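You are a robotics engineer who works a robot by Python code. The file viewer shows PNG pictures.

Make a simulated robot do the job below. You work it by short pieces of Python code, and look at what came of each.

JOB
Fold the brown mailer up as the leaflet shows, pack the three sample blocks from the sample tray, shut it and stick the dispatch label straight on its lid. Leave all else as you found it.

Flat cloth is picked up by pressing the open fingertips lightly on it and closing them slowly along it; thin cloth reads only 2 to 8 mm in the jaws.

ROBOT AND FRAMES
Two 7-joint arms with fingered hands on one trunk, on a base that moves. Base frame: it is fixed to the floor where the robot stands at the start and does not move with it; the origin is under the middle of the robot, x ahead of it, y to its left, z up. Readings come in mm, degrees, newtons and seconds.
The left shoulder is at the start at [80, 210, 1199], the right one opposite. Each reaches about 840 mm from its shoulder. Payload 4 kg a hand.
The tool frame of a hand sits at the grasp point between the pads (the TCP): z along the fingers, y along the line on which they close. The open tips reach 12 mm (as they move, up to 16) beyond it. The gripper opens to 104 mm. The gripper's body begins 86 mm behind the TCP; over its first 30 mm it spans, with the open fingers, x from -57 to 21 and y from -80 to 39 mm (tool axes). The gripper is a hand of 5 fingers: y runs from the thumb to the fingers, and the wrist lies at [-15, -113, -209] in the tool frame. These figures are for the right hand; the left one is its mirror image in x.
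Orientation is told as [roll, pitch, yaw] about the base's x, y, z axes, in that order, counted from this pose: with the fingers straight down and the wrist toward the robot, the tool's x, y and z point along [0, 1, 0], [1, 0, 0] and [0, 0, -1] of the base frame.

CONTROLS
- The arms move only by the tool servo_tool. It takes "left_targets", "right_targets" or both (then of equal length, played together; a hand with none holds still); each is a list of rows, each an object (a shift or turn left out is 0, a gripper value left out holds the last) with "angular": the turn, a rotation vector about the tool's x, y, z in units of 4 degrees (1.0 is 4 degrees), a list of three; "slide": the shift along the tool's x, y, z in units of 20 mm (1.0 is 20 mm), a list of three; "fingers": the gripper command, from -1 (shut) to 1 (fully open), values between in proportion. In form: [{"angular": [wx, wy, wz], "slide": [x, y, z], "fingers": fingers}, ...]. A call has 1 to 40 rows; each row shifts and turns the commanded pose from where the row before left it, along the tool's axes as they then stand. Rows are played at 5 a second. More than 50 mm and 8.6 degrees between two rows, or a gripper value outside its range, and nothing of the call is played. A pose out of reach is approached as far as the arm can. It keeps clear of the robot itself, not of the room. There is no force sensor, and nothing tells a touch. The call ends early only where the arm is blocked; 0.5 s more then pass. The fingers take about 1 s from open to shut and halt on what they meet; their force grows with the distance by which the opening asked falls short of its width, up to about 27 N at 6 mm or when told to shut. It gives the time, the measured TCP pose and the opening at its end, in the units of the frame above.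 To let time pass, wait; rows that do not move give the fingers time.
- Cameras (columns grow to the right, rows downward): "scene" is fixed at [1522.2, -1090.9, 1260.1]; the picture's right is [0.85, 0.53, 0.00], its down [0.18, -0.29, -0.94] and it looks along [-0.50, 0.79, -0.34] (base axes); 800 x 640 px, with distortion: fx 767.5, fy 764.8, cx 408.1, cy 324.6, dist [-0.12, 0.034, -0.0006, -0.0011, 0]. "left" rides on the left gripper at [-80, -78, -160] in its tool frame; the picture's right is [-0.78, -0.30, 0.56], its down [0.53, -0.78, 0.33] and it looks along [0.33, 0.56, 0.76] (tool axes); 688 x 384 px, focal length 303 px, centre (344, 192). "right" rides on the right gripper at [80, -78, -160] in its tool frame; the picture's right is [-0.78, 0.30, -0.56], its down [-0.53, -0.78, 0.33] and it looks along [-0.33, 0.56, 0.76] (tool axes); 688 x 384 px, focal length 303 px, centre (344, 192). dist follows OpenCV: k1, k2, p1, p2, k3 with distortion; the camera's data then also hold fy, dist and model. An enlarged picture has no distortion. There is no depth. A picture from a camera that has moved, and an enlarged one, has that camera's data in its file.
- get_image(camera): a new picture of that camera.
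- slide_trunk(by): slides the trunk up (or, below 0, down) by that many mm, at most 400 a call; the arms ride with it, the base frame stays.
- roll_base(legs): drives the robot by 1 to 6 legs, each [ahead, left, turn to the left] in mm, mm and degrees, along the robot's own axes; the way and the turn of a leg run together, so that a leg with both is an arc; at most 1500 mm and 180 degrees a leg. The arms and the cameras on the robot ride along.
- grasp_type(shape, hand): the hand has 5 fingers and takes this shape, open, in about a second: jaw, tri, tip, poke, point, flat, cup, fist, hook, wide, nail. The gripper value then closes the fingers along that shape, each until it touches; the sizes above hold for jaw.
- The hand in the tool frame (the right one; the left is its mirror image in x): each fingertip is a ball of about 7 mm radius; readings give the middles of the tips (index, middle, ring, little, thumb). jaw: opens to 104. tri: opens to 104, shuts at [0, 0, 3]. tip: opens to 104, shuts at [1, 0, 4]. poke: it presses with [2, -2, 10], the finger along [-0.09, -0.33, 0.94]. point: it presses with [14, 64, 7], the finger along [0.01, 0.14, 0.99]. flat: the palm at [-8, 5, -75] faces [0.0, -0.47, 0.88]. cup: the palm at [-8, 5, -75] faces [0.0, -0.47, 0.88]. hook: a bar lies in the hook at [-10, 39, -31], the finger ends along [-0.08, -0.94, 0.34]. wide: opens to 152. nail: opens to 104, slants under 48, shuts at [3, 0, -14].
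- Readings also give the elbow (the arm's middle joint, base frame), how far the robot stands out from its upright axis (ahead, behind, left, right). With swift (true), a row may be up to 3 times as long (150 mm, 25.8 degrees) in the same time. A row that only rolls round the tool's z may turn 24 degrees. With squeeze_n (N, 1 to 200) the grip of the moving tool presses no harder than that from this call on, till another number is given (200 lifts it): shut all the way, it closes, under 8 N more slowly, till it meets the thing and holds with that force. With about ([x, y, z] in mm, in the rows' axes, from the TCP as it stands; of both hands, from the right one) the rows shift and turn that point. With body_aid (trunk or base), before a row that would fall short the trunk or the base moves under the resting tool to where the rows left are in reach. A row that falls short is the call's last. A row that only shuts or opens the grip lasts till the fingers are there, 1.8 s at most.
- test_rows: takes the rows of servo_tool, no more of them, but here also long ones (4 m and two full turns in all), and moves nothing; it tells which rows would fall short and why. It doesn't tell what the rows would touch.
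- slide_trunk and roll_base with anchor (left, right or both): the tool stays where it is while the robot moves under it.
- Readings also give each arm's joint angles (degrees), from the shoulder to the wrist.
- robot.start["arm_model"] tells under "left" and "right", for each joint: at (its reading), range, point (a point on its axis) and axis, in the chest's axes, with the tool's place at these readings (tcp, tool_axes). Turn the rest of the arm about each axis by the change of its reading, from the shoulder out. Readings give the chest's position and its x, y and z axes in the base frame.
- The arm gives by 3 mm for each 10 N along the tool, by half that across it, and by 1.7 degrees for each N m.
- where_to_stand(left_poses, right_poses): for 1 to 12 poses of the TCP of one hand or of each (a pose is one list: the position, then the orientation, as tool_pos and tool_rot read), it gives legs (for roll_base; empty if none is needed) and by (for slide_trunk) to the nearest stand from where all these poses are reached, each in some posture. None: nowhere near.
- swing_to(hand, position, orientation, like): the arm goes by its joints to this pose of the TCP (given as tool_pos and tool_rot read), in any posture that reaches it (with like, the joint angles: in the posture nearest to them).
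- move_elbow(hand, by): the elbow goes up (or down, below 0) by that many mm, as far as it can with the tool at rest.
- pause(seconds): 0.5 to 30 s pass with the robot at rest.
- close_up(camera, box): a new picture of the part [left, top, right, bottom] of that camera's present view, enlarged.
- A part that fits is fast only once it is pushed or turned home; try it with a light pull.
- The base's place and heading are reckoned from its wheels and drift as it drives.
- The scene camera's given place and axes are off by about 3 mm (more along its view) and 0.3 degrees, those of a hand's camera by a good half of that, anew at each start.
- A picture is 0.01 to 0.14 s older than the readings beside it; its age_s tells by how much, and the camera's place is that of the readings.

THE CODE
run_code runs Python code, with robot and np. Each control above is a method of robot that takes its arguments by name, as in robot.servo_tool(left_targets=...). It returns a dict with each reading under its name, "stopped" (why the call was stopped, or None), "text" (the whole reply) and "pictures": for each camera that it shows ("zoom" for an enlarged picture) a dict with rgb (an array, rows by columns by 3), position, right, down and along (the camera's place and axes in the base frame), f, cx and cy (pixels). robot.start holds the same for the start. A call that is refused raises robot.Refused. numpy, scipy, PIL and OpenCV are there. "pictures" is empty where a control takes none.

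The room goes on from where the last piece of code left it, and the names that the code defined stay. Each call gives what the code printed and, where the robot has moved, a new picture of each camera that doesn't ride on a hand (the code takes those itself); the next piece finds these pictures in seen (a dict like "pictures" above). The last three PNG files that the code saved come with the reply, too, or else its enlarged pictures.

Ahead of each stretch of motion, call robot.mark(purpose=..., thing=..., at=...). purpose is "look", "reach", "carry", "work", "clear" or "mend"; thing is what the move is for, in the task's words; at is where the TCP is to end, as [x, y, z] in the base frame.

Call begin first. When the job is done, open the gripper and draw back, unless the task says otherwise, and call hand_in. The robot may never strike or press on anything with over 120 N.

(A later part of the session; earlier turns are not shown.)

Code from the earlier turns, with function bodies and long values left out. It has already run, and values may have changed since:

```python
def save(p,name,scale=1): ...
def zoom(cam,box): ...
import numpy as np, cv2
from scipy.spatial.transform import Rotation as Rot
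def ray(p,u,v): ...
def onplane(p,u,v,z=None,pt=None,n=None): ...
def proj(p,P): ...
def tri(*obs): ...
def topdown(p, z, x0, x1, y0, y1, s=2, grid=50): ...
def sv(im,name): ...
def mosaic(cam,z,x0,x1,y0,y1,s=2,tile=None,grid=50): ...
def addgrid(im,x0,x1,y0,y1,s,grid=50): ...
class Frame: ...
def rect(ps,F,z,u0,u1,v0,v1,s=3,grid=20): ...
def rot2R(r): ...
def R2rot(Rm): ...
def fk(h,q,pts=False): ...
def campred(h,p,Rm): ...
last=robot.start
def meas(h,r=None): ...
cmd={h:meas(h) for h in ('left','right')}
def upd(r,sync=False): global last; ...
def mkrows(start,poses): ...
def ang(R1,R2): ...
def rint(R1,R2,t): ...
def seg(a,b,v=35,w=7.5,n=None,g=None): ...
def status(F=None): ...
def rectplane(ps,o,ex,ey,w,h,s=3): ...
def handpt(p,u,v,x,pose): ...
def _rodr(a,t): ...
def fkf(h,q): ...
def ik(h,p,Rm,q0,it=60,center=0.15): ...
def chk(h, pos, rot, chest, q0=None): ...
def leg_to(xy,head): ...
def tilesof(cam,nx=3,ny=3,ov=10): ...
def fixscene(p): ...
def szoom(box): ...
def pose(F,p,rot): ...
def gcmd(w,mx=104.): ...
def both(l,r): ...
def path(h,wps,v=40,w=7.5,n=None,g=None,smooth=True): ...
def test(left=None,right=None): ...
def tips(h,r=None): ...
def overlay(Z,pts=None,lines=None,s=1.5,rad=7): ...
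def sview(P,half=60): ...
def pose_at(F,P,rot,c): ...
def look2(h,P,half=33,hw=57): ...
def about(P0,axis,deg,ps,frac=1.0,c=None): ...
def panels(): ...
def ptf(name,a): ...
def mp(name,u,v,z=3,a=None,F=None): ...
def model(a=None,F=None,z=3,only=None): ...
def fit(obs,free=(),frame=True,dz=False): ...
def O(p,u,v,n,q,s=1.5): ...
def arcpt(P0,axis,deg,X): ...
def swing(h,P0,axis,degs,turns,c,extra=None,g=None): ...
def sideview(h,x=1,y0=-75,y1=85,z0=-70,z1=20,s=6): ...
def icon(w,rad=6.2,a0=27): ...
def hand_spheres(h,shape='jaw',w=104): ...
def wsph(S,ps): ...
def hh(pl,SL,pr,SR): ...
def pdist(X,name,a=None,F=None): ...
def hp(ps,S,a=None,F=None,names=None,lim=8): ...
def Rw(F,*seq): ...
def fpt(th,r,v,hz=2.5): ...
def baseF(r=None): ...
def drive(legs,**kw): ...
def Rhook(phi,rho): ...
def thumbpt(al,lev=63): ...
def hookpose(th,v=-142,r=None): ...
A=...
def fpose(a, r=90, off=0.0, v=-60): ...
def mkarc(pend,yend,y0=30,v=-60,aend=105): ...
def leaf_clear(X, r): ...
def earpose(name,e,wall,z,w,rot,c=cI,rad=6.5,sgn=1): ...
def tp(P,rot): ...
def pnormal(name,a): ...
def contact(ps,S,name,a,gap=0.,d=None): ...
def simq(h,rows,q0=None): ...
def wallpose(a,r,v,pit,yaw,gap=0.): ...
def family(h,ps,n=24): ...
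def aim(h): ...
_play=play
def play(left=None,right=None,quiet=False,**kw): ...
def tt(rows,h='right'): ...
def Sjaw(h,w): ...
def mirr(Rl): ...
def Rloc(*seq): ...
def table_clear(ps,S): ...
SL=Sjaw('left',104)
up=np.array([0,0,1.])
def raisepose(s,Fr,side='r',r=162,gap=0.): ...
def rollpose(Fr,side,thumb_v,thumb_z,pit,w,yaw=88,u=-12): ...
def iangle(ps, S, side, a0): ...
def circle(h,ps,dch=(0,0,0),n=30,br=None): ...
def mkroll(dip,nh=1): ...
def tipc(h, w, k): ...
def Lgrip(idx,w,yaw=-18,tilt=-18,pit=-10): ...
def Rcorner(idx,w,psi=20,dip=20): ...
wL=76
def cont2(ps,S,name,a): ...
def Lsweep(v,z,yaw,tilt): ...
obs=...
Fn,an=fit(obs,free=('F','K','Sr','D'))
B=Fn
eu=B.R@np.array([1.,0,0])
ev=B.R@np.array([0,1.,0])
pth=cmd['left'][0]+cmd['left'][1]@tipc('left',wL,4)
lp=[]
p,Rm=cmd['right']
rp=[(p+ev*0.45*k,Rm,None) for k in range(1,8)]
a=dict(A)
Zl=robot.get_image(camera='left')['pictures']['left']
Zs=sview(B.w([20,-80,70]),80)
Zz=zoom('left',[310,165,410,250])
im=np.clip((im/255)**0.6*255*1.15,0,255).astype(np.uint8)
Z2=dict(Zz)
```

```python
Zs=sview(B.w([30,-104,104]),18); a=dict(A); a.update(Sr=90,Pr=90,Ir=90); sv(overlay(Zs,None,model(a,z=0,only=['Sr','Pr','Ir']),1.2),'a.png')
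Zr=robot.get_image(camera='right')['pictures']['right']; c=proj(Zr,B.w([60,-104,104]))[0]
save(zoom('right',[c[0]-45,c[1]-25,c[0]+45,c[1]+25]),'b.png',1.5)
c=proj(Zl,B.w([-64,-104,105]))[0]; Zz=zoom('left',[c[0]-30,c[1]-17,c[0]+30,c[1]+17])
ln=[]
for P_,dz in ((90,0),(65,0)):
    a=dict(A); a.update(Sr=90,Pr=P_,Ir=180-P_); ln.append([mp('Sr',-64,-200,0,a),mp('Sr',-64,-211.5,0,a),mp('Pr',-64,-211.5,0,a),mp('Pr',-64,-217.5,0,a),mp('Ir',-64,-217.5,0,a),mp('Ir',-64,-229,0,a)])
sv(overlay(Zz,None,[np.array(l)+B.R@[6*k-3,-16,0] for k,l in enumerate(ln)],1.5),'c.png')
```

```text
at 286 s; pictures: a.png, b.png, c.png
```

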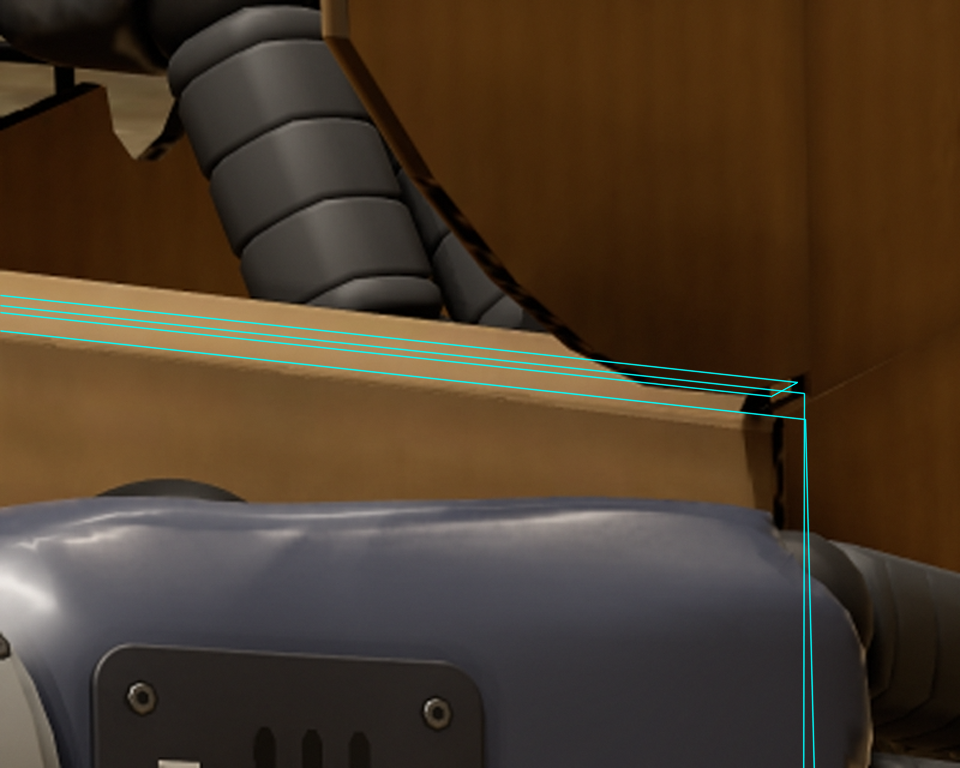

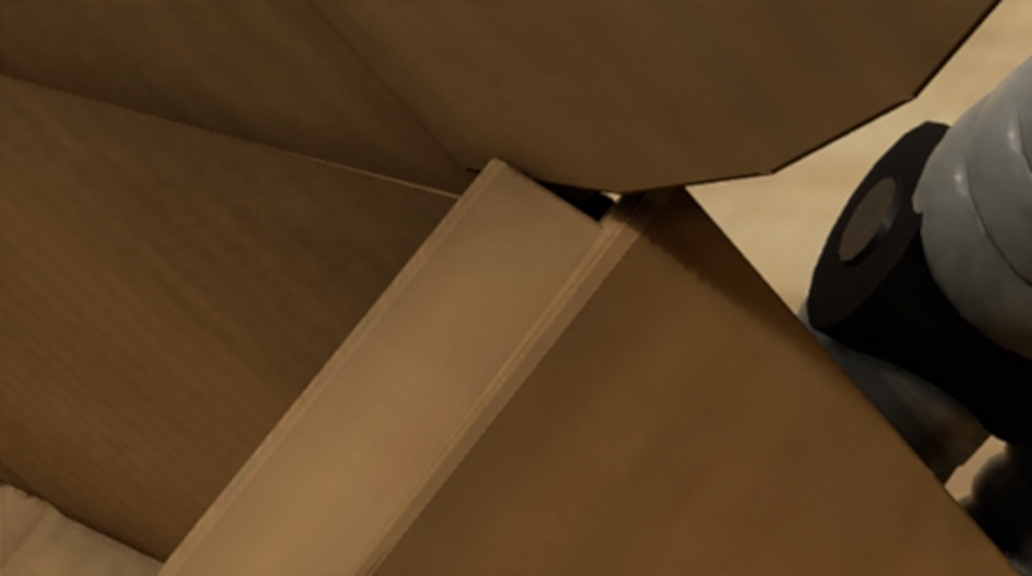

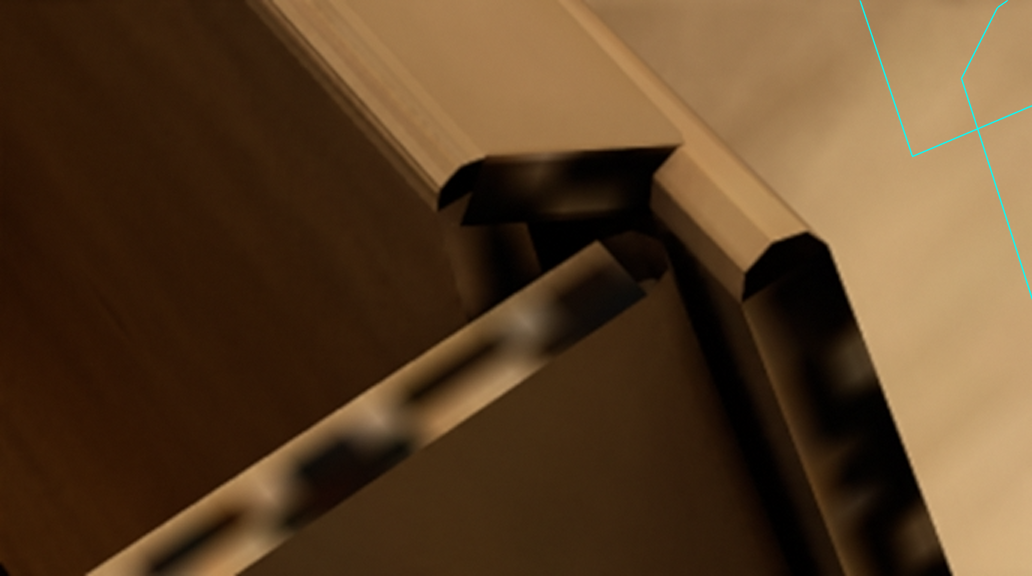

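```python
def Lth(thumb,w,yaw,tilt,pit):
    Rm=B.R@Rloc(('y',pit),('x',tilt),('z',yaw)); return (B.w(thumb)-Rm@tipc('left',w,4),Rm)
def tipsof(h,ps,w): return [B.l(ps[0]+ps[1]@tipc(h,w,k)).round(1) for k in (0,4)]
p,Rm=cmd['left']; print(tipsof('left',cmd['left'],76))
Rm_=B.R@Rloc(('y',-15),('x',-15),('z',-12))
lp=[(p+ev*4,Rm,gcmd(90)),(p+ev*9-eu*2,Rm,1.0),(p+ev*16-eu*4+up*1,Rm,None)]
c0=cmd['left']; cmd['left']=lp[-1][:2]
wpa=[Lgrip([14,-66,70],100,yaw=-12,tilt=-15,pit=-15),Lgrip([8,-52,90],100,yaw=-10,tilt=-11,pit=-17),Lgrip([2,-58,112],100,yaw=-10,tilt=-7,pit=-19)]
lp+=path('left',wpa,v=14)
cmd['left']=lp[-1][:2]
pre=Lth([-112,-84,93],48,-10,-3,-25)
lp+=path('left',[pre],v=12,g=gcmd(48)); cmd['left']=c0
af=dict(A); af.update(F=73,K=81,Sr=84,Pr=40,Ir=85)
for k,r in enumerate(lp):
    w=104 if k<len(lp)-2 else 48
    print(k,tipsof('left',r,w),{k:v[0] for k,v in hp(r[:2],Sjaw('left',w),af,lim=6).items()})
print(tipsof('left',pre,48),hp(pre,Sjaw('left',48),af,lim=12),hp(pre,SL,af,lim=12))
sq=Lth([-74,-84,93],48,-10,-3,-25); a2=dict(A); a2.update(F=90,K=90,Sr=90,Pr=45,Ir=85); print(tipsof('left',sq,48),hp(sq,Sjaw('left',48),a2,lim=12))
p,Rm=cmd['right']; rp=[(p+(eu*11-ev*10)*f,Rm,None) for f in (0.35,0.65,0.85,1)]
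r=robot.test_rows(left_targets=mkrows(cmd['left'],lp+seg(pre,sq,n=5)),right_targets=mkrows(cmd['right'],rp+[rp[-1]]*(len(lp)+1))); print(r['text'][:200])
```

```text
[array([   9.9, -102.2,   59. ]), array([-74. , -73.3,  38.1])]
0 [array([  23.1, -101.8,   62. ]), array([-87.2, -65.7,  35.1])] {'F': -9.0, 'EKr': -4.6, 'Sr': 4.7, 'Ir': -7.8}
1 [array([ 21.1, -96.8,  62. ]), array([-89.2, -60.7,  35.1])] {'F': -8.6, 'EKr': 0.4, 'Ir': -7.5}
2 [array([ 19.1, -89.8,  63. ]), array([-91.2, -53.7,  36.1])] {'F': -7.1, 'Ir': -5.7}
3 [array([ 17. , -73.5,  68.2]), array([-95.4, -47.2,  38.6])] {'F': -10.3, 'Ir': -6.4}
4 [array([ 14.1, -62. ,  76.6]), array([-98.7, -40.9,  44.6])] {'F': -9.1, 'Ir': -6.3}
5 [array([ 10.8, -54.3,  87.6]), array([-101.6,  -34.8,   53.3])] {'F': -7.9, 'Ir': 2.6}
6 [array([  7.4, -54.7,  99.9]), array([-104.3,  -34.9,   63.4])] {'F': -6.2}
7 [array([  3.9, -58.3, 112.6]), array([-106.9,  -37.4,   73.9])] {'F': -0.1}
8 [array([ -3.1, -67. , 116.4]), array([-113. ,  -46. ,   75.4])] {'F': 5.8}
9 [array([-10.1, -75.8, 120.1]), array([-119. ,  -54.6,   76.8])] {}
10 [array([-17.1, -84.6, 123.9]), array([-125.1,  -63.1,   78.2])] {}
11 [array([-49.5, -89.7, 116.3]), array([-105.7,  -75.4,   91. ])] {'F': 1.8}
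12 [array([-56.4, -98.5, 119.4]), array([-112.,  -84.,   93.])] {}
[array([-56.4, -98.5, 119.4]), array([-112.,  -84.,   93.])] {'F': (7.2, [0, -32, 2]), 'EFr': (8.6, [-6, 31, 3]), 'Ir': (9.1, [-6, 31, 3])} {}
[array([-18.4, -98.5, 119.4]), array([-74., -84.,  93.])] {'F': (-2.1, [0, -32, 2]), 'Sr': (10.0, [-6, 31, 3]), 'Pr': (4.6, [-6, 31, 3]), 'Ir': (3.1, [0, -32, 2])}
every row is in reach
left fingertips at the last pose, as now bent (base frame): [[665.0, -32.0, 923.0], [662.0, -19.0, 921.0], [656.0, -3.0, 922.0], [653.0, 13.0, 933.0], [579.0, -33.0, 885.0]]
righ
at 286 s; pictures: scene
```

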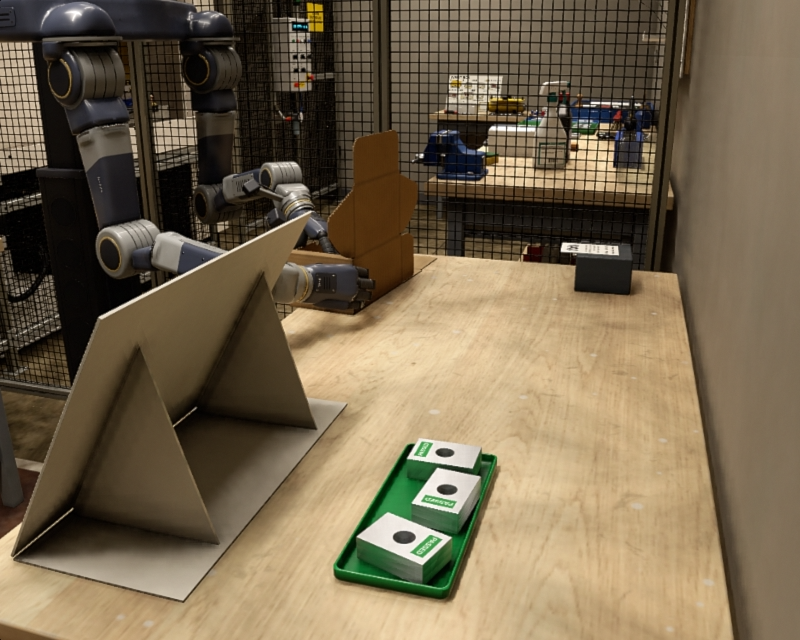

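```python
pth=cmd['left'][0]+cmd['left'][1]@tipc('left',wL,4)
lp=[]
for k in range(1,5):
    ps=about(pth,up,2.6*k,cmd['left']); lp.append((ps[0]+ev*1.0*k,ps[1],None))
p,Rm=cmd['right']; rp=[(p-ev*1.0*k,Rm,None) for k in range(1,5)]
robot.mark(purpose='work',thing='right inner side panel: try whether it holds',at=lp[-1][0].tolist())
_play(lp,rp); print(B.l(tips('left')),B.l(tips('right')))
save(zoom('left',[250,70,450,290]),'c.png',1.5)
```

```text
left tcp [-29.9 -71.9  51.6] err [-0.2  0.4  1.2] aerr 0.4 w 75.7 jaw q [ -9.  -1. -28. 105.  -9. -52.  32.] elb [-424.  167.  125.]
right tcp [  37.1 -107.9   66.1] err [ 0.1 -2.   0.7] aerr 0.2 w 56.5 jaw q [  17.   17.    1.   68. -106.   84.  164.] elb [-287. -277.  133.]
[[ 14.3 -81.4  59.1]
 [ 14.  -65.9  53.6]
 [ 11.5 -49.7  51.9]
 [ 14.3 -30.6  58.7]
 [-76.3 -68.4  38.5]] [[  68.1  -89.8   69.6]
 [  70.6  -95.    54.2]
 [  75.2 -103.5   39.3]
 [  83.1 -117.6   31.5]
 [   2.4 -118.1   66. ]]
at 288 s; pictures: scene, c.png
```

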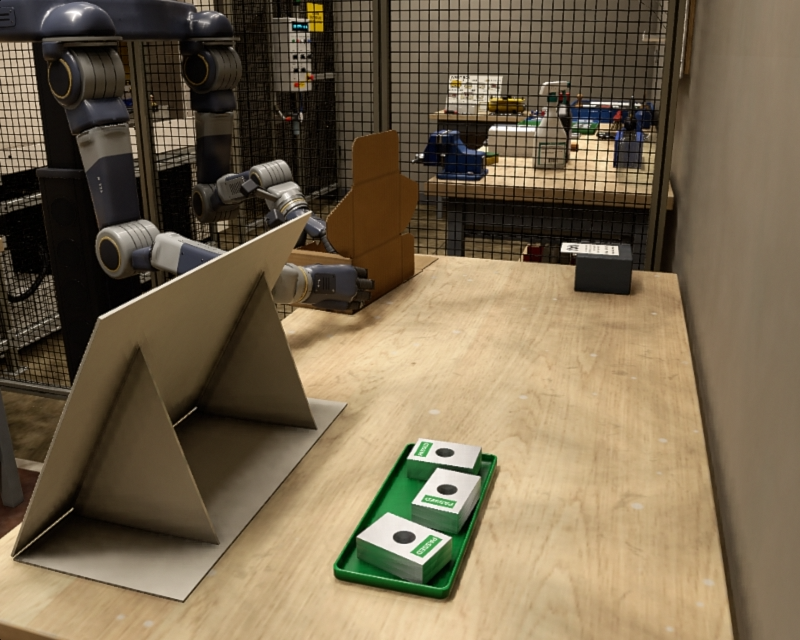

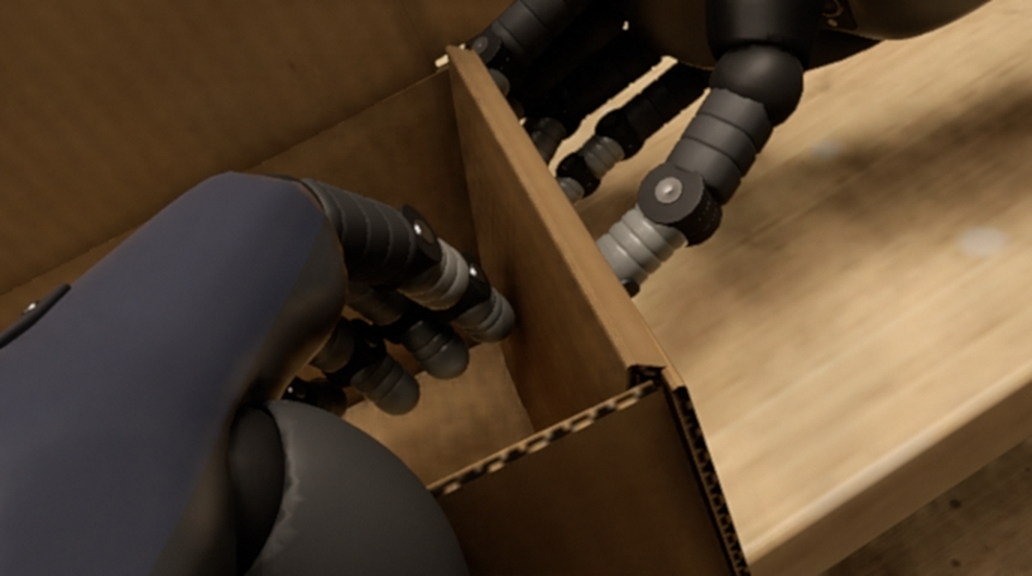

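```python
p,Rm=cmd['left']
lp=[(p+ev*2,Rm,gcmd(90)),(p+ev*6-eu*2,Rm,1.0),(p+ev*10-eu*5+up*3,Rm,None)]
c0=cmd['left']; cmd['left']=lp[-1][:2]
wpa=[Lgrip([12,-56,76],104,yaw=-8,tilt=-14,pit=-15),Lgrip([4,-50,95],104,yaw=-9,tilt=-10,pit=-17),Lgrip([-2,-58,114],104,yaw=-10,tilt=-7,pit=-19)]
lp+=path('left',wpa,v=14)
cmd['left']=lp[-1][:2]
pre=Lth([-112,-84,93],48,-10,-3,-25)
l2=path('left',[(pre[0]+up*3,pre[1])],v=12); lp+=[r[:2]+(gcmd(w),) for r,w in zip(l2,np.linspace(104,48,len(l2)+1)[1:])]+[pre+(None,)]; cmd['left']=c0
p,Rm=cmd['right']; rp=[(p+(eu*10-ev*6)*f,Rm,None) for f in (0.35,0.65,0.85,1)]
r=robot.test_rows(left_targets=mkrows(cmd['left'],lp),right_targets=mkrows(cmd['right'],rp+[rp[-1]]*(len(lp)-4))); print(r['text'][:100])
if 'every' in r['text']:
    robot.mark(purpose='reach',thing='spine of the right side wall',at=pre[0].tolist())
    _play(lp,rp); print(B.l(tips('left')),B.l(tips('right')))
    Zl=robot.get_image(camera='left')['pictures']['left']; sv(overlay(Zl,tips('left'),model(af,z=0),1.5),'b.png')
    Zs=sview(B.w([20,-80,70]),80); sv(overlay(Zs,lines=model(af,z=0),s=1.5),'a.png')
    Zr=robot.get_image(camera='right')['pictures']['right']; sv(overlay(Zr,tips('left'),model(af,z=0),1.5),'c.png')
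```

```text
every row is in reach
left fingertips at the last pose, as now bent (base frame): [[627.0, -42.0, 92
left tcp [-83.4 -87.6 109.8] err [1.  0.4 1. ] aerr 0.4 w 41.4 jaw q [-18.  -7. -40. 115. -44. -60.  45.] elb [-446.  179.  130.]
right tcp [  46.7 -112.5   65.2] err [-0.3 -0.6 -0.2] aerr 0.2 w 58.6 jaw q [  18.   19.    1.   65. -106.   84.  163.] elb [-280. -278.  135.]
[[ -58.6  -97.7  118.6]
 [ -53.7  -80.9  119.5]
 [ -50.1  -65.1  122.1]
 [ -49.9  -49.   132.3]
 [-100.3  -86.3  101. ]] [[  77.6  -94.3   68.6]
 [  80.1  -99.5   53.2]
 [  84.8 -108.    38.3]
 [  92.6 -122.    30.5]
 [  11.3 -123.9   63.8]]
at 291 s; pictures: scene, b.png, a.png, c.png
```

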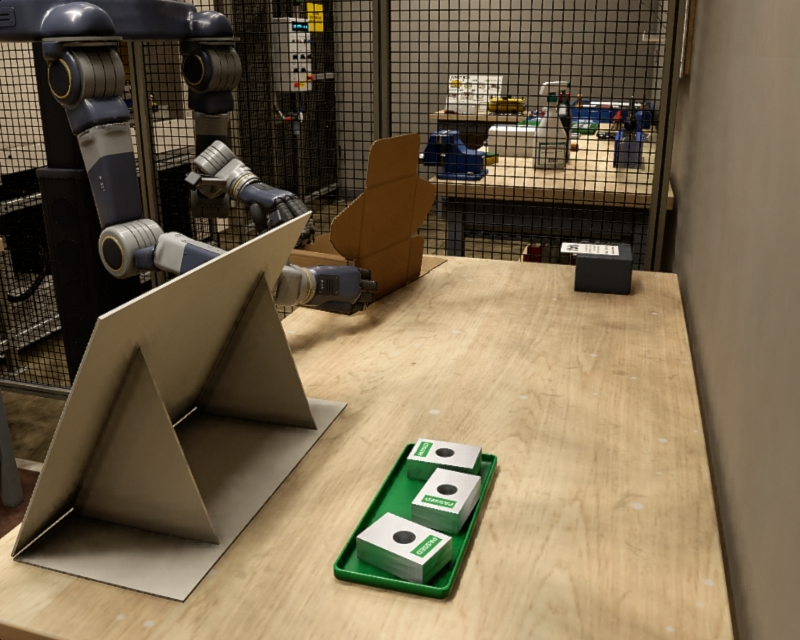

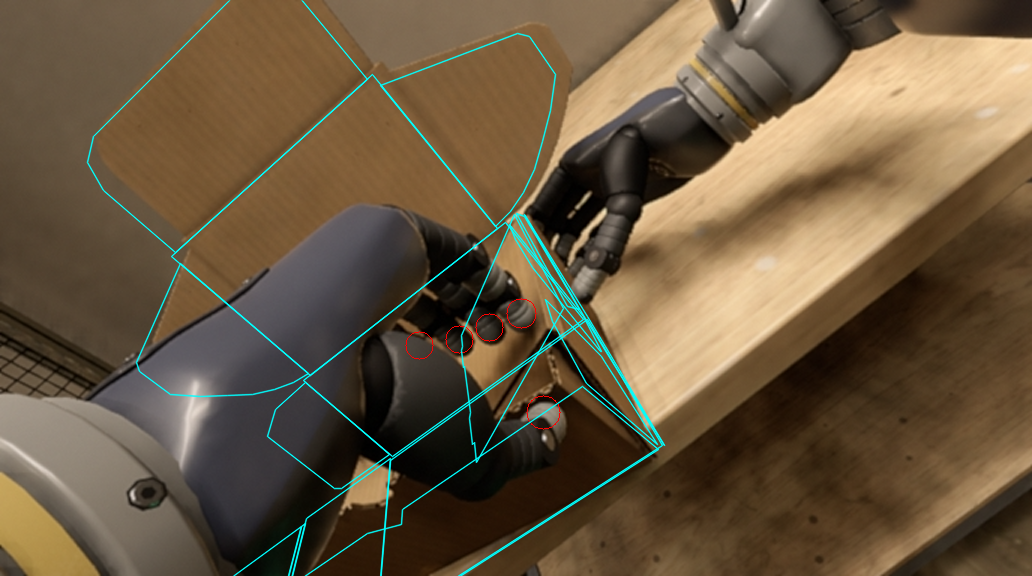

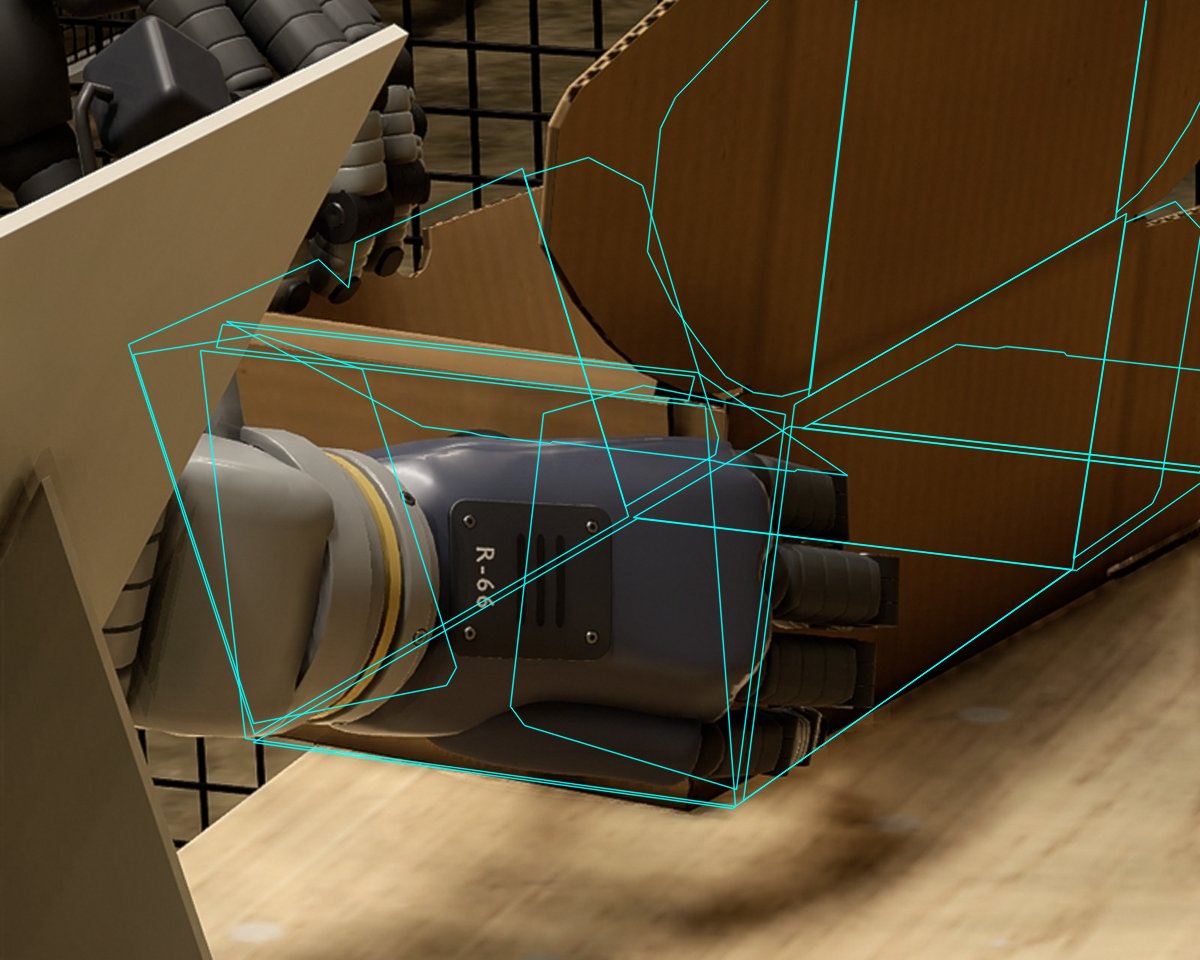

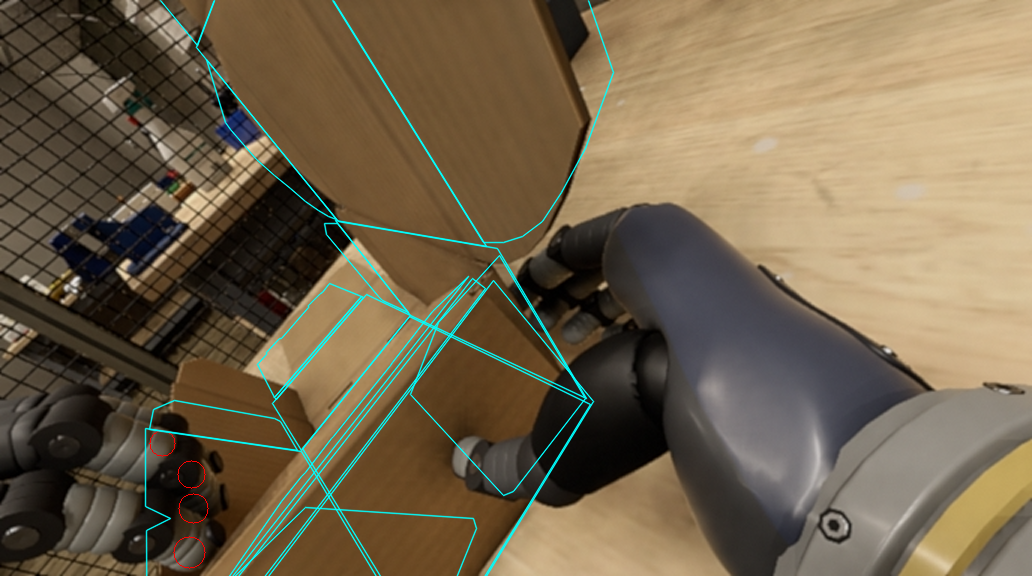

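```python
r=upd(robot.pause(seconds=0.5)); print(last['left_fingertips'],last['left_grip_width'])
Zz=zoom('left',[300,170,460,320]); save(Zz,'c.png',1.5)
Bp=B; B=Frame(B.w([0,0,0]),B.deg-6); A.update(af); A.update(F=78,K=81)
obs=[O(Zs,690,810,'base',(68.5,-109,0)),O(Zs,553,128,'Wr',(256,-191.5,1.5)),O(Zs,543,242,'Wr',(228,-191.5,1.5)),O(Zs,1110,576,'K',(68,104.5,0)),O(Zs,430,229,'F',(-170,10,3)),O(Zs,727,407,'EKr',(167.5,-104.5,0)),O(Zs,668,404,'Sr',(68.5,-211.5,0)),O(Zs,657,381,'Pr',(64,-217.5,0)),
O(Zl,658,452,'base',(-68.5,-109,0)),O(Zl,528,23,'Wr',(256,-191.5,3)),O(Zl,381,62,'D',(300,-97,3)),O(Zl,553,329,'Ir',(-64,-217.5,0)),
O(Zr,588,121,'Wr',(228,-191.5,1.5)),O(Zr,491,265,'EKr',(167.5,-104.5,0)),O(Zr,184,361,'EFl',(-165,142,1.5))]
Fn,an=fit(obs,free=('F','K','Sr','D'))
print(Fn.l(tips('left')),Fn.l(tips('right')))
sv(overlay(Zz,tips('left'),model(an,Fn,z=0),1.5),'b.png')
```

```text
[[-5.6, 32.8, 3.7], [11.1, 31.2, 3.3], [27.4, 31.8, -0.2], [42.7, 34.1, -11.4], [-0.4, -32.0, 2.1]] 47.6
fit [-132.9   77.3    0. ] turn -11.53 {'F': np.float64(80.8), 'K': np.float64(83.6), 'Sr': np.float64(84.5), 'D': np.float64(-1.7)} res [ 3.2  2.   1.7  0.3  3.5  2.2  0.9  1.1  4.3 10.3  2.3  1.7  2.2  4.1  3.5]
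[[ -49.7 -102.2  119.5]
 [ -49.9  -85.5  118.4]
 [ -49.5  -69.   121. ]
 [ -50.8  -53.   131.3]
 [-108.6  -93.4   93.4]] [[  81.5  -87.3   68.6]
 [  84.5  -92.2   53.2]
 [  90.  -100.2   38.3]
 [  99.1 -113.5   30.5]
 [  18.3 -123.1   63.8]]
at 291 s; pictures: scene, c.png, b.png
```

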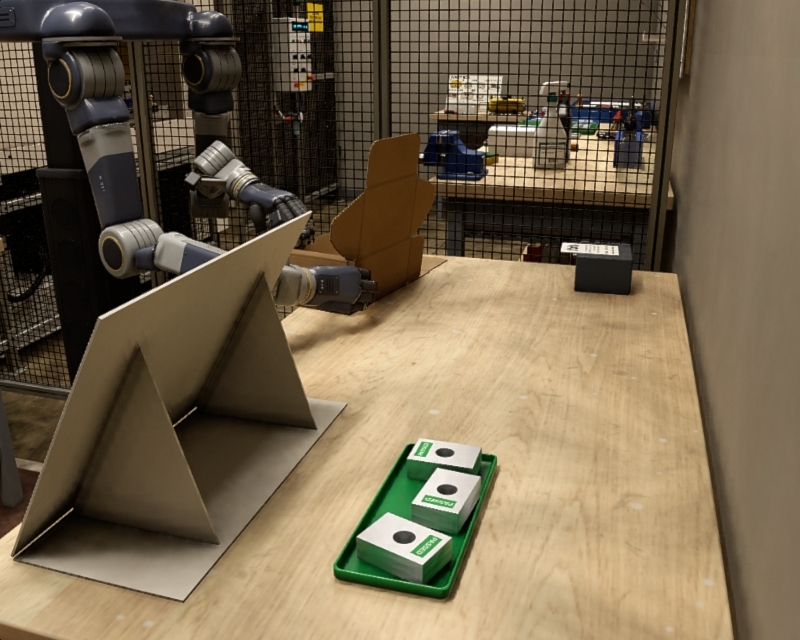

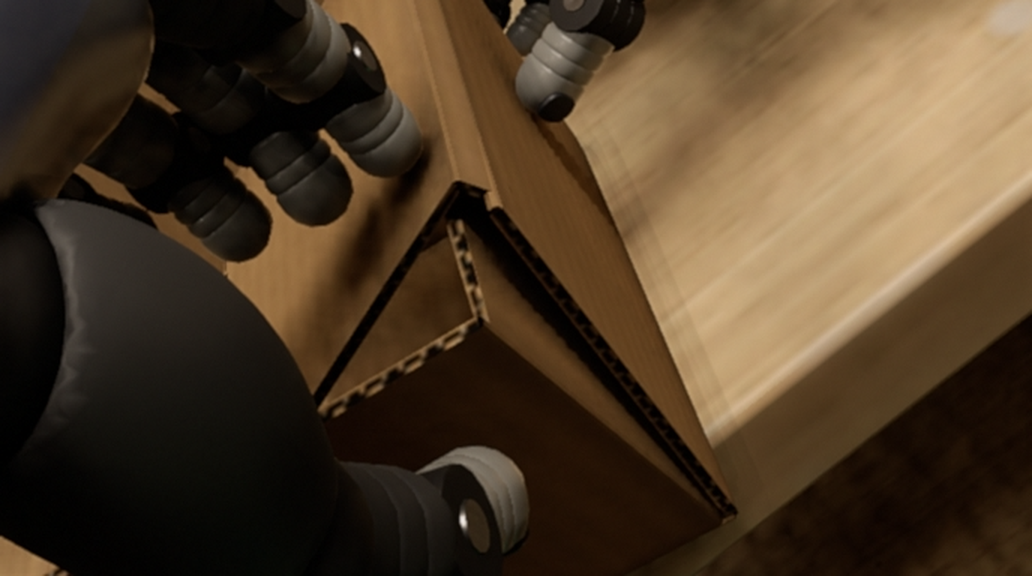

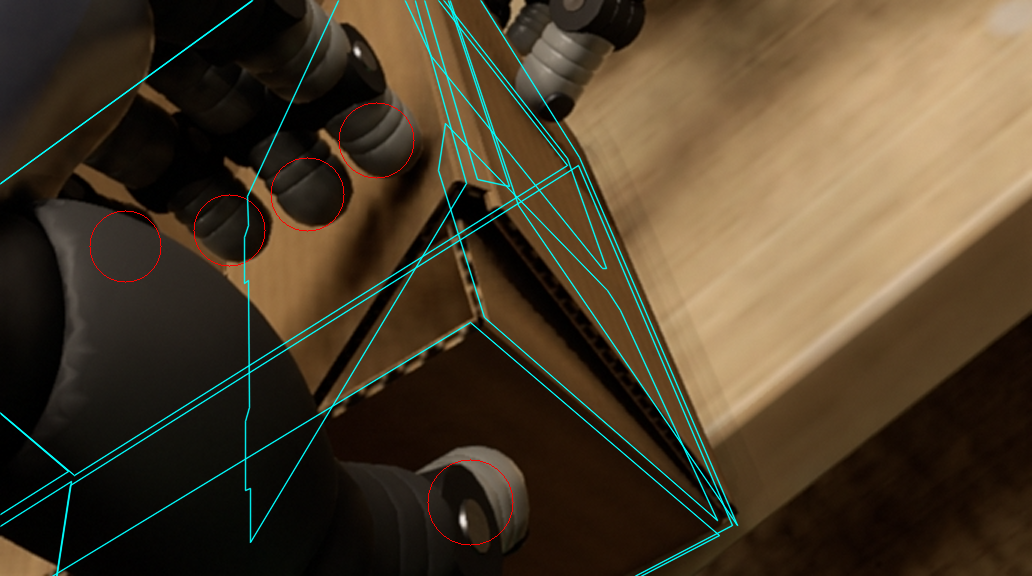

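```python
B=Fn; A.update(an); eu=B.R@np.array([1.,0,0]); ev=B.R@np.array([0,1.,0])
sq=Lth([-74.5,-85,93],48,-10,-3,-25.5); print(tipsof('left',sq,48))
p,Rm=cmd['right']; ri=B.l(p+Rm@tipc('right',58,0)); rt=B.l(p+Rm@tipc('right',58,4)); print(ri,rt)
Rs=(p+eu*(70.5-ri[0])+ev*(-116.5-rt[1]),Rm)
lp=seg(cmd['left'],sq,n=7); rp=[cmd['right']+(None,)]*3+seg(cmd['right'],Rs,n=4)
r=robot.test_rows(left_targets=mkrows(cmd['left'],lp),right_targets=mkrows(cmd['right'],rp)); print(r['text'][:100])
if 'every' in r['text']:
    robot.mark(purpose='work',thing='front and back walls of the mailer: hold upright',at=sq[0].tolist())
    _play(lp,rp); print(B.l(tips('left')),B.l(tips('right')))
    a2=dict(A); a2.update(F=90,K=90,Sr=90,Pr=42,Ir=85)
    Zz=zoom('left',[290,150,450,320]); sv(overlay(Zz,tips('left'),model(a2,z=0),1.5),'b.png')
    Zs=sview(B.w([-10,-100,100]),40); sv(overlay(Zs,tips('left'),model(a2,z=0),s=1.5),'a.png')
    Zr=robot.get_image(camera='right')['pictures']['right']; sv(overlay(Zr,tips('left'),model(a2,z=0),1.5),'c.png')
```

```text
[array([-19.1, -99.4, 119.9]), array([-74.5, -85. ,  93. ])]
[ 82.6 -87.   70. ] [  18.6 -122.3   64.5]
every row is in reach
left fingertips at the last pose, as now bent (base frame): [[647.0, -36.0, 91
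left tcp [-47.4 -89.4 108.5] err [-0.4 -0.4 -0.5] aerr 0.3 w 47.7 jaw q [-14.  -4. -35. 113. -31. -53.  34.] elb [-457.  130.  127.]
right tcp [  40.9 -103.    65.4] err [ 0.3 -1.1  0. ] aerr 0.3 w 57.3 jaw q [  17.   17.    1.   68. -106.   83.  164.] elb [-269. -301.  133.]
[[-19.3 -99.6 118.3]
 [-16.3 -82.9 118.4]
 [-14.5 -66.6 120.9]
 [-14.5 -50.4 131.2]
 [-75.7 -86.   91.1]] [[  71.5  -81.1   70. ]
 [  73.   -86.8   53.5]
 [  78.5  -94.8   38.6]
 [  87.6 -108.1   30.8]
 [   7.2 -117.9   65. ]]
at 293 s; pictures: scene, b.png, a.png, c.png
```

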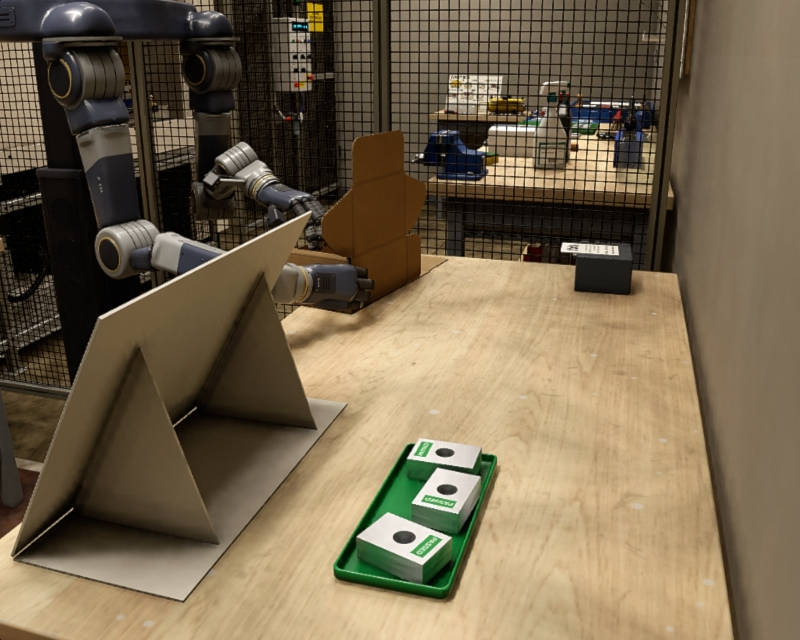

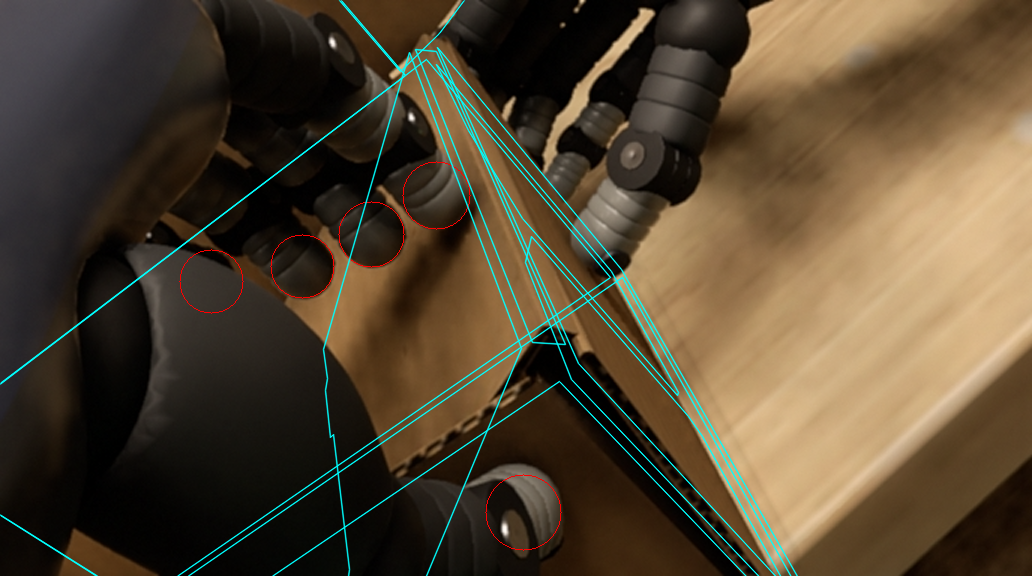

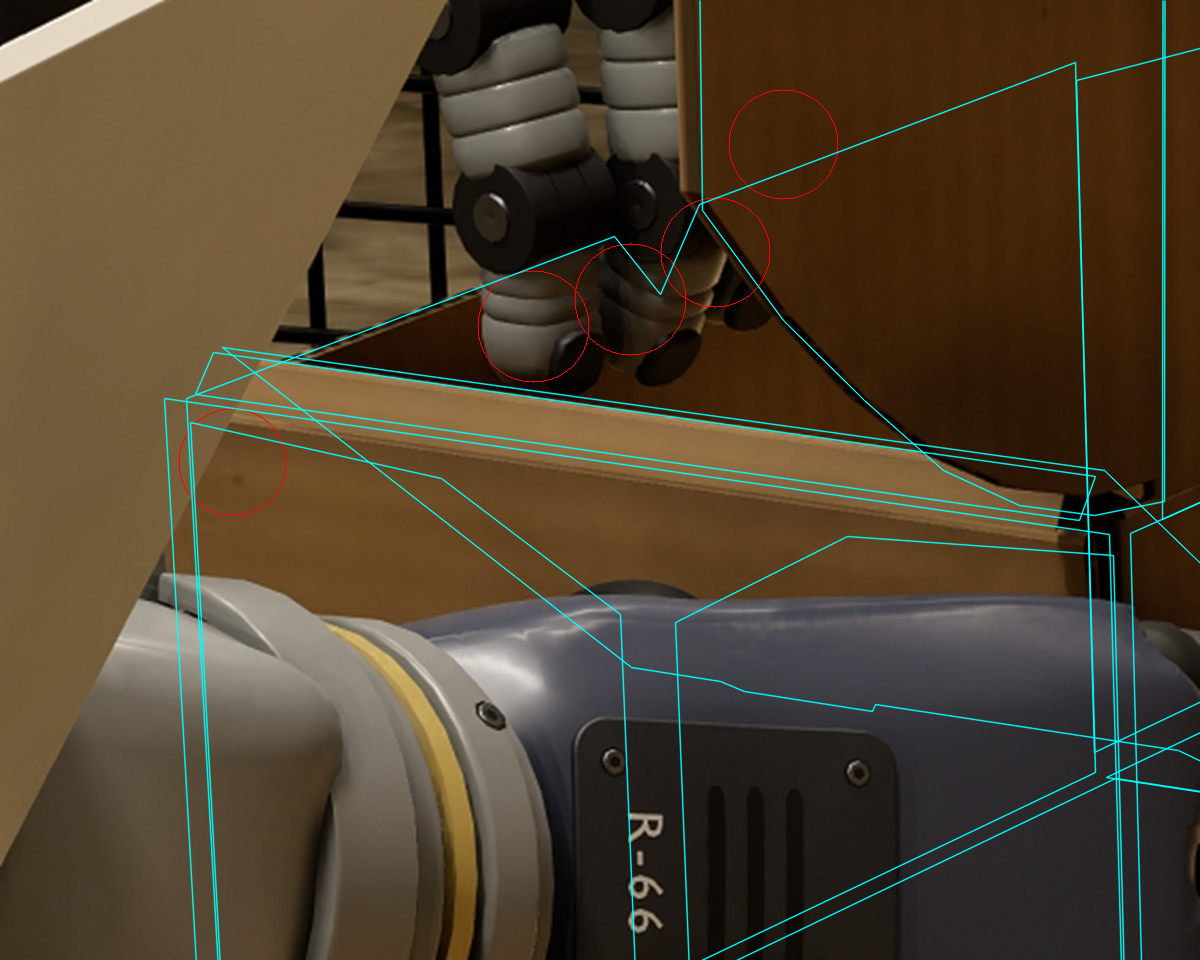

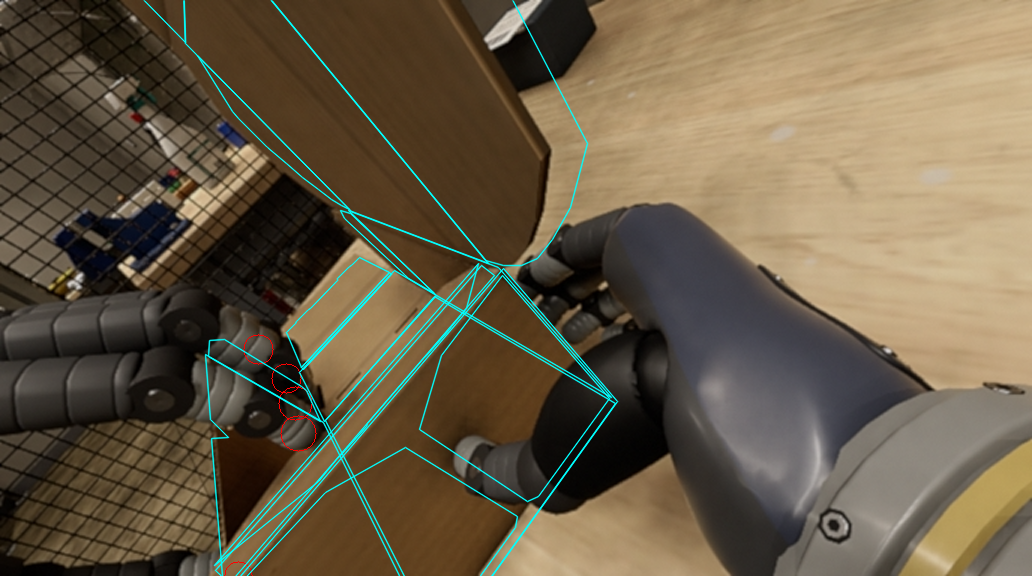

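```python
ci=tipc('left',48,0); cw=np.array([15,-113,-209.])
Rm=B.R@Rloc(('y',-21),('x',-3),('z',-13.5))
tip0=B.w([-17.0,-103.2,119.5]); base0=(tip0-Rm@ci,Rm); print(tipsof('left',base0,48))
def loaded(ps,c,F,cw,ka=1.05,kl=0.16):
    """the aim that leaves the hand at ps while it pushes with the force F at its point c"""
    W=ps[0]+ps[1]@cw; X=ps[0]+ps[1]@c; M=np.cross(X-W,F)/1000; Q=Rot.from_rotvec(np.radians(M*ka)).as_matrix()
    R2=Q@ps[1]; return (W+F*kl-R2@cw,R2)
def presspose(dz,Fz): return loaded((base0[0]-up*dz,base0[1]),ci,-up*Fz+eu*Fz*0.2,cw)+(None,)
lp=[base0+(None,),presspose(2,0),presspose(2.5,5),presspose(3,10),presspose(3,15),presspose(3.5,20)]
print(tt(lp,'left'))
robot.mark(purpose='work',thing='spine of the right side wall: press level',at=(base0[0]-up*7).tolist())
_play(left=lp); print(B.l(tips('left'))[[0,1,4]],last['left_fingertips'][0],B.l(tips('right'))[[0,4]],R2rot(B.R.T@meas('left')[1]),R2rot(B.R.T@base0[1]))
Zz=zoom('left',[290,150,450,320]); save(Zz,'b.png',1.5)
Zs=sview(B.w([-10,-100,100]),40); sv(overlay(Zs,tips('left'),model(a2,z=0,only=['Sr','Pr']),s=1.5),'a.png')
```

```text
[array([ -17. , -103.2,  119.5]), array([-73.2, -84.7,  97.1])]
every row is in reach
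left tcp [-50.6 -83.7 107.3] err [ 3.2  1.6 15.1] aerr 3.1 w 50.4 jaw q [-13.  -1. -33. 114. -20. -59.  24.] elb [-442.  128.  129.]
right tcp [  40.6 -103.6   65. ] err [ 0.  -1.8 -0.4] aerr 0.3 w 59.2 jaw q [  17.   17.    1.   68. -106.   83.  163.] elb [-267. -300.  134.]
[[-16.3 -98.4 117.1]
 [-18.3 -79.6 114.5]
 [-78.1 -77.7  93. ]] [-6.8, 37.8, 3.8] [[  71.2  -81.8   69.7]
 [   5.6 -119.2   63.6]] [ -2.9 -20.2 -12.3] [ -3.2 -21.  -12.3]
at 295 s; pictures: scene, b.png, a.png
```

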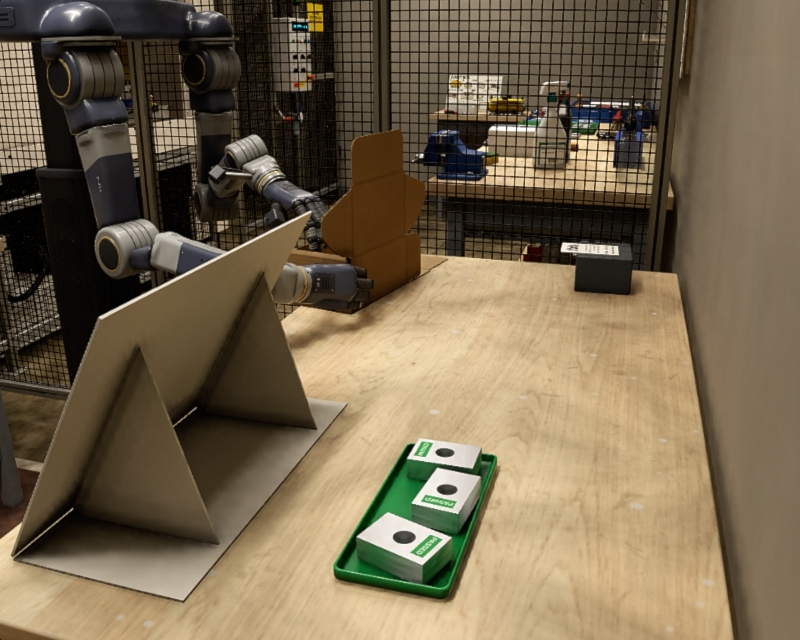

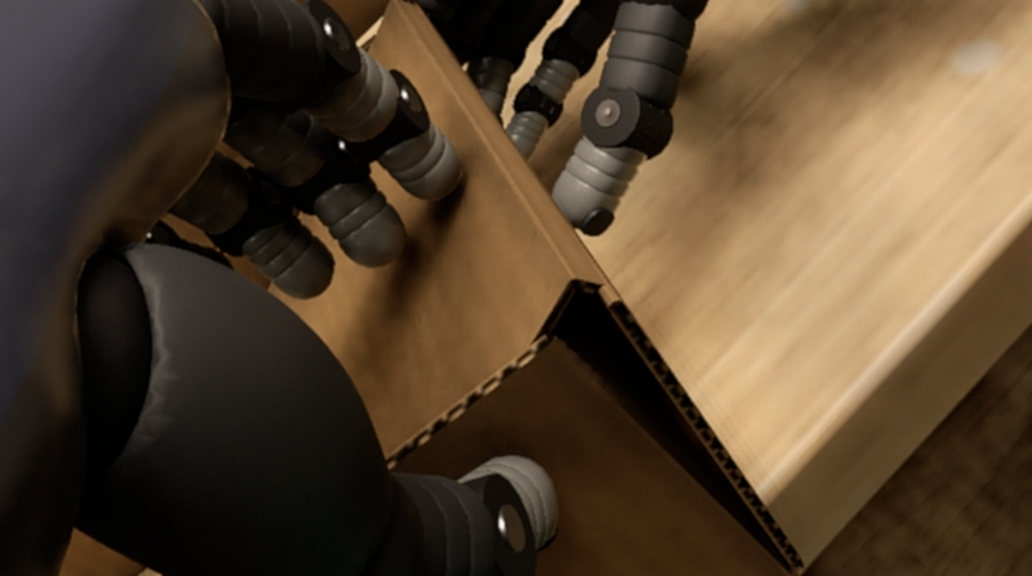

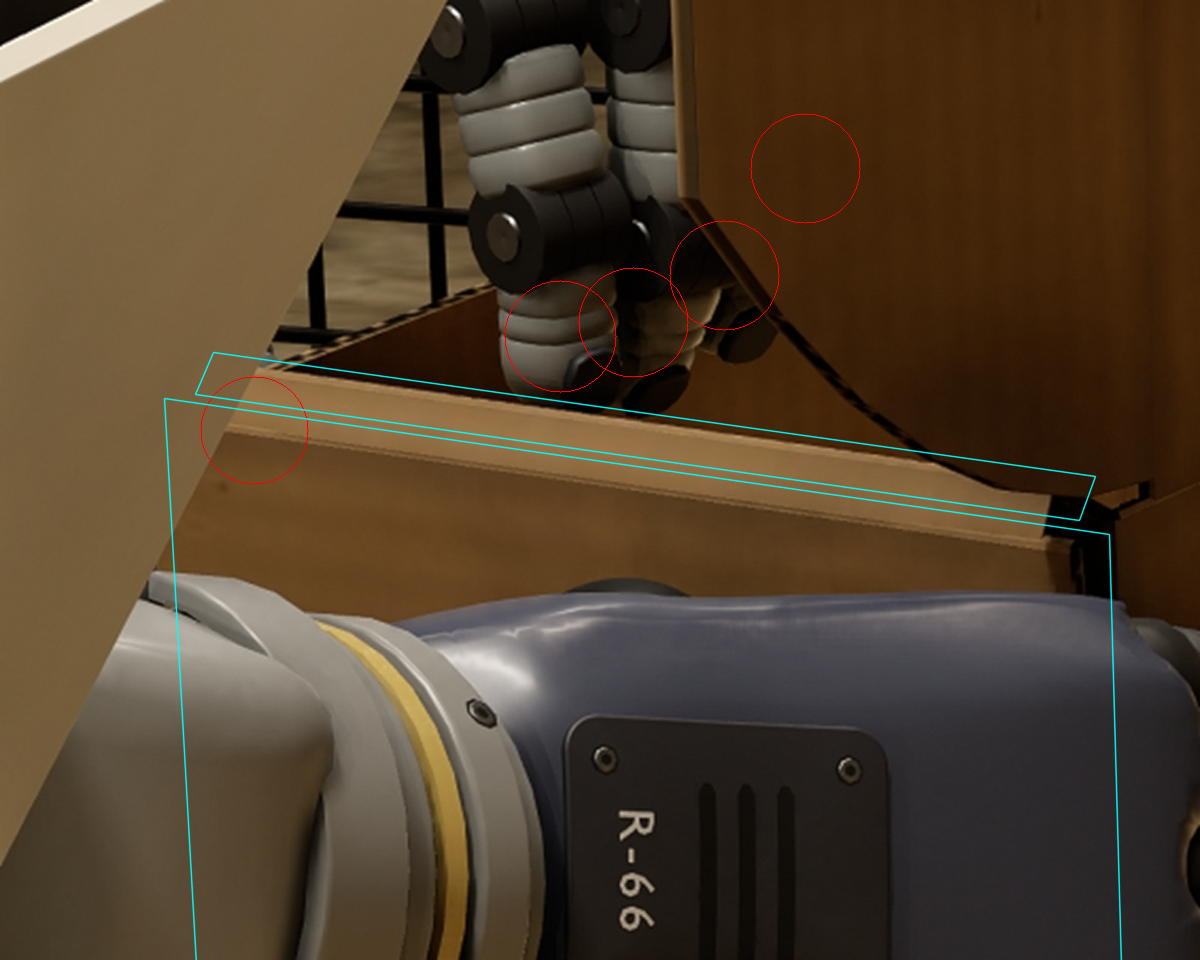

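```python
import linecache,inspect
ks=[k for k in linecache.cache if str(k).startswith('code')]
pl=robot.get_image(camera='left')['pictures']['left']; save(pl,'a.png',1.5)
pr=robot.get_image(camera='right')['pictures']['right']; save(pr,'b.png',1.5)
Zs=sview(B.w([0,-60,60]),70); save(Zs,'c.png',1.3)
status()
```

```text
left tcp [-50.6 -83.7 107.3] err [ 3.2  1.6 15.1] aerr 3.1 w 50.4 jaw q [-13.  -1. -33. 114. -20. -59.  24.] elb [-442.  128.  129.]
right tcp [  40.6 -103.6   65. ] err [ 0.  -1.8 -0.4] aerr 0.3 w 59.2 jaw q [  17.   17.    1.   68. -106.   83.  163.] elb [-267. -300.  134.]
at 295 s; pictures: a.png, b.png, c.png
```

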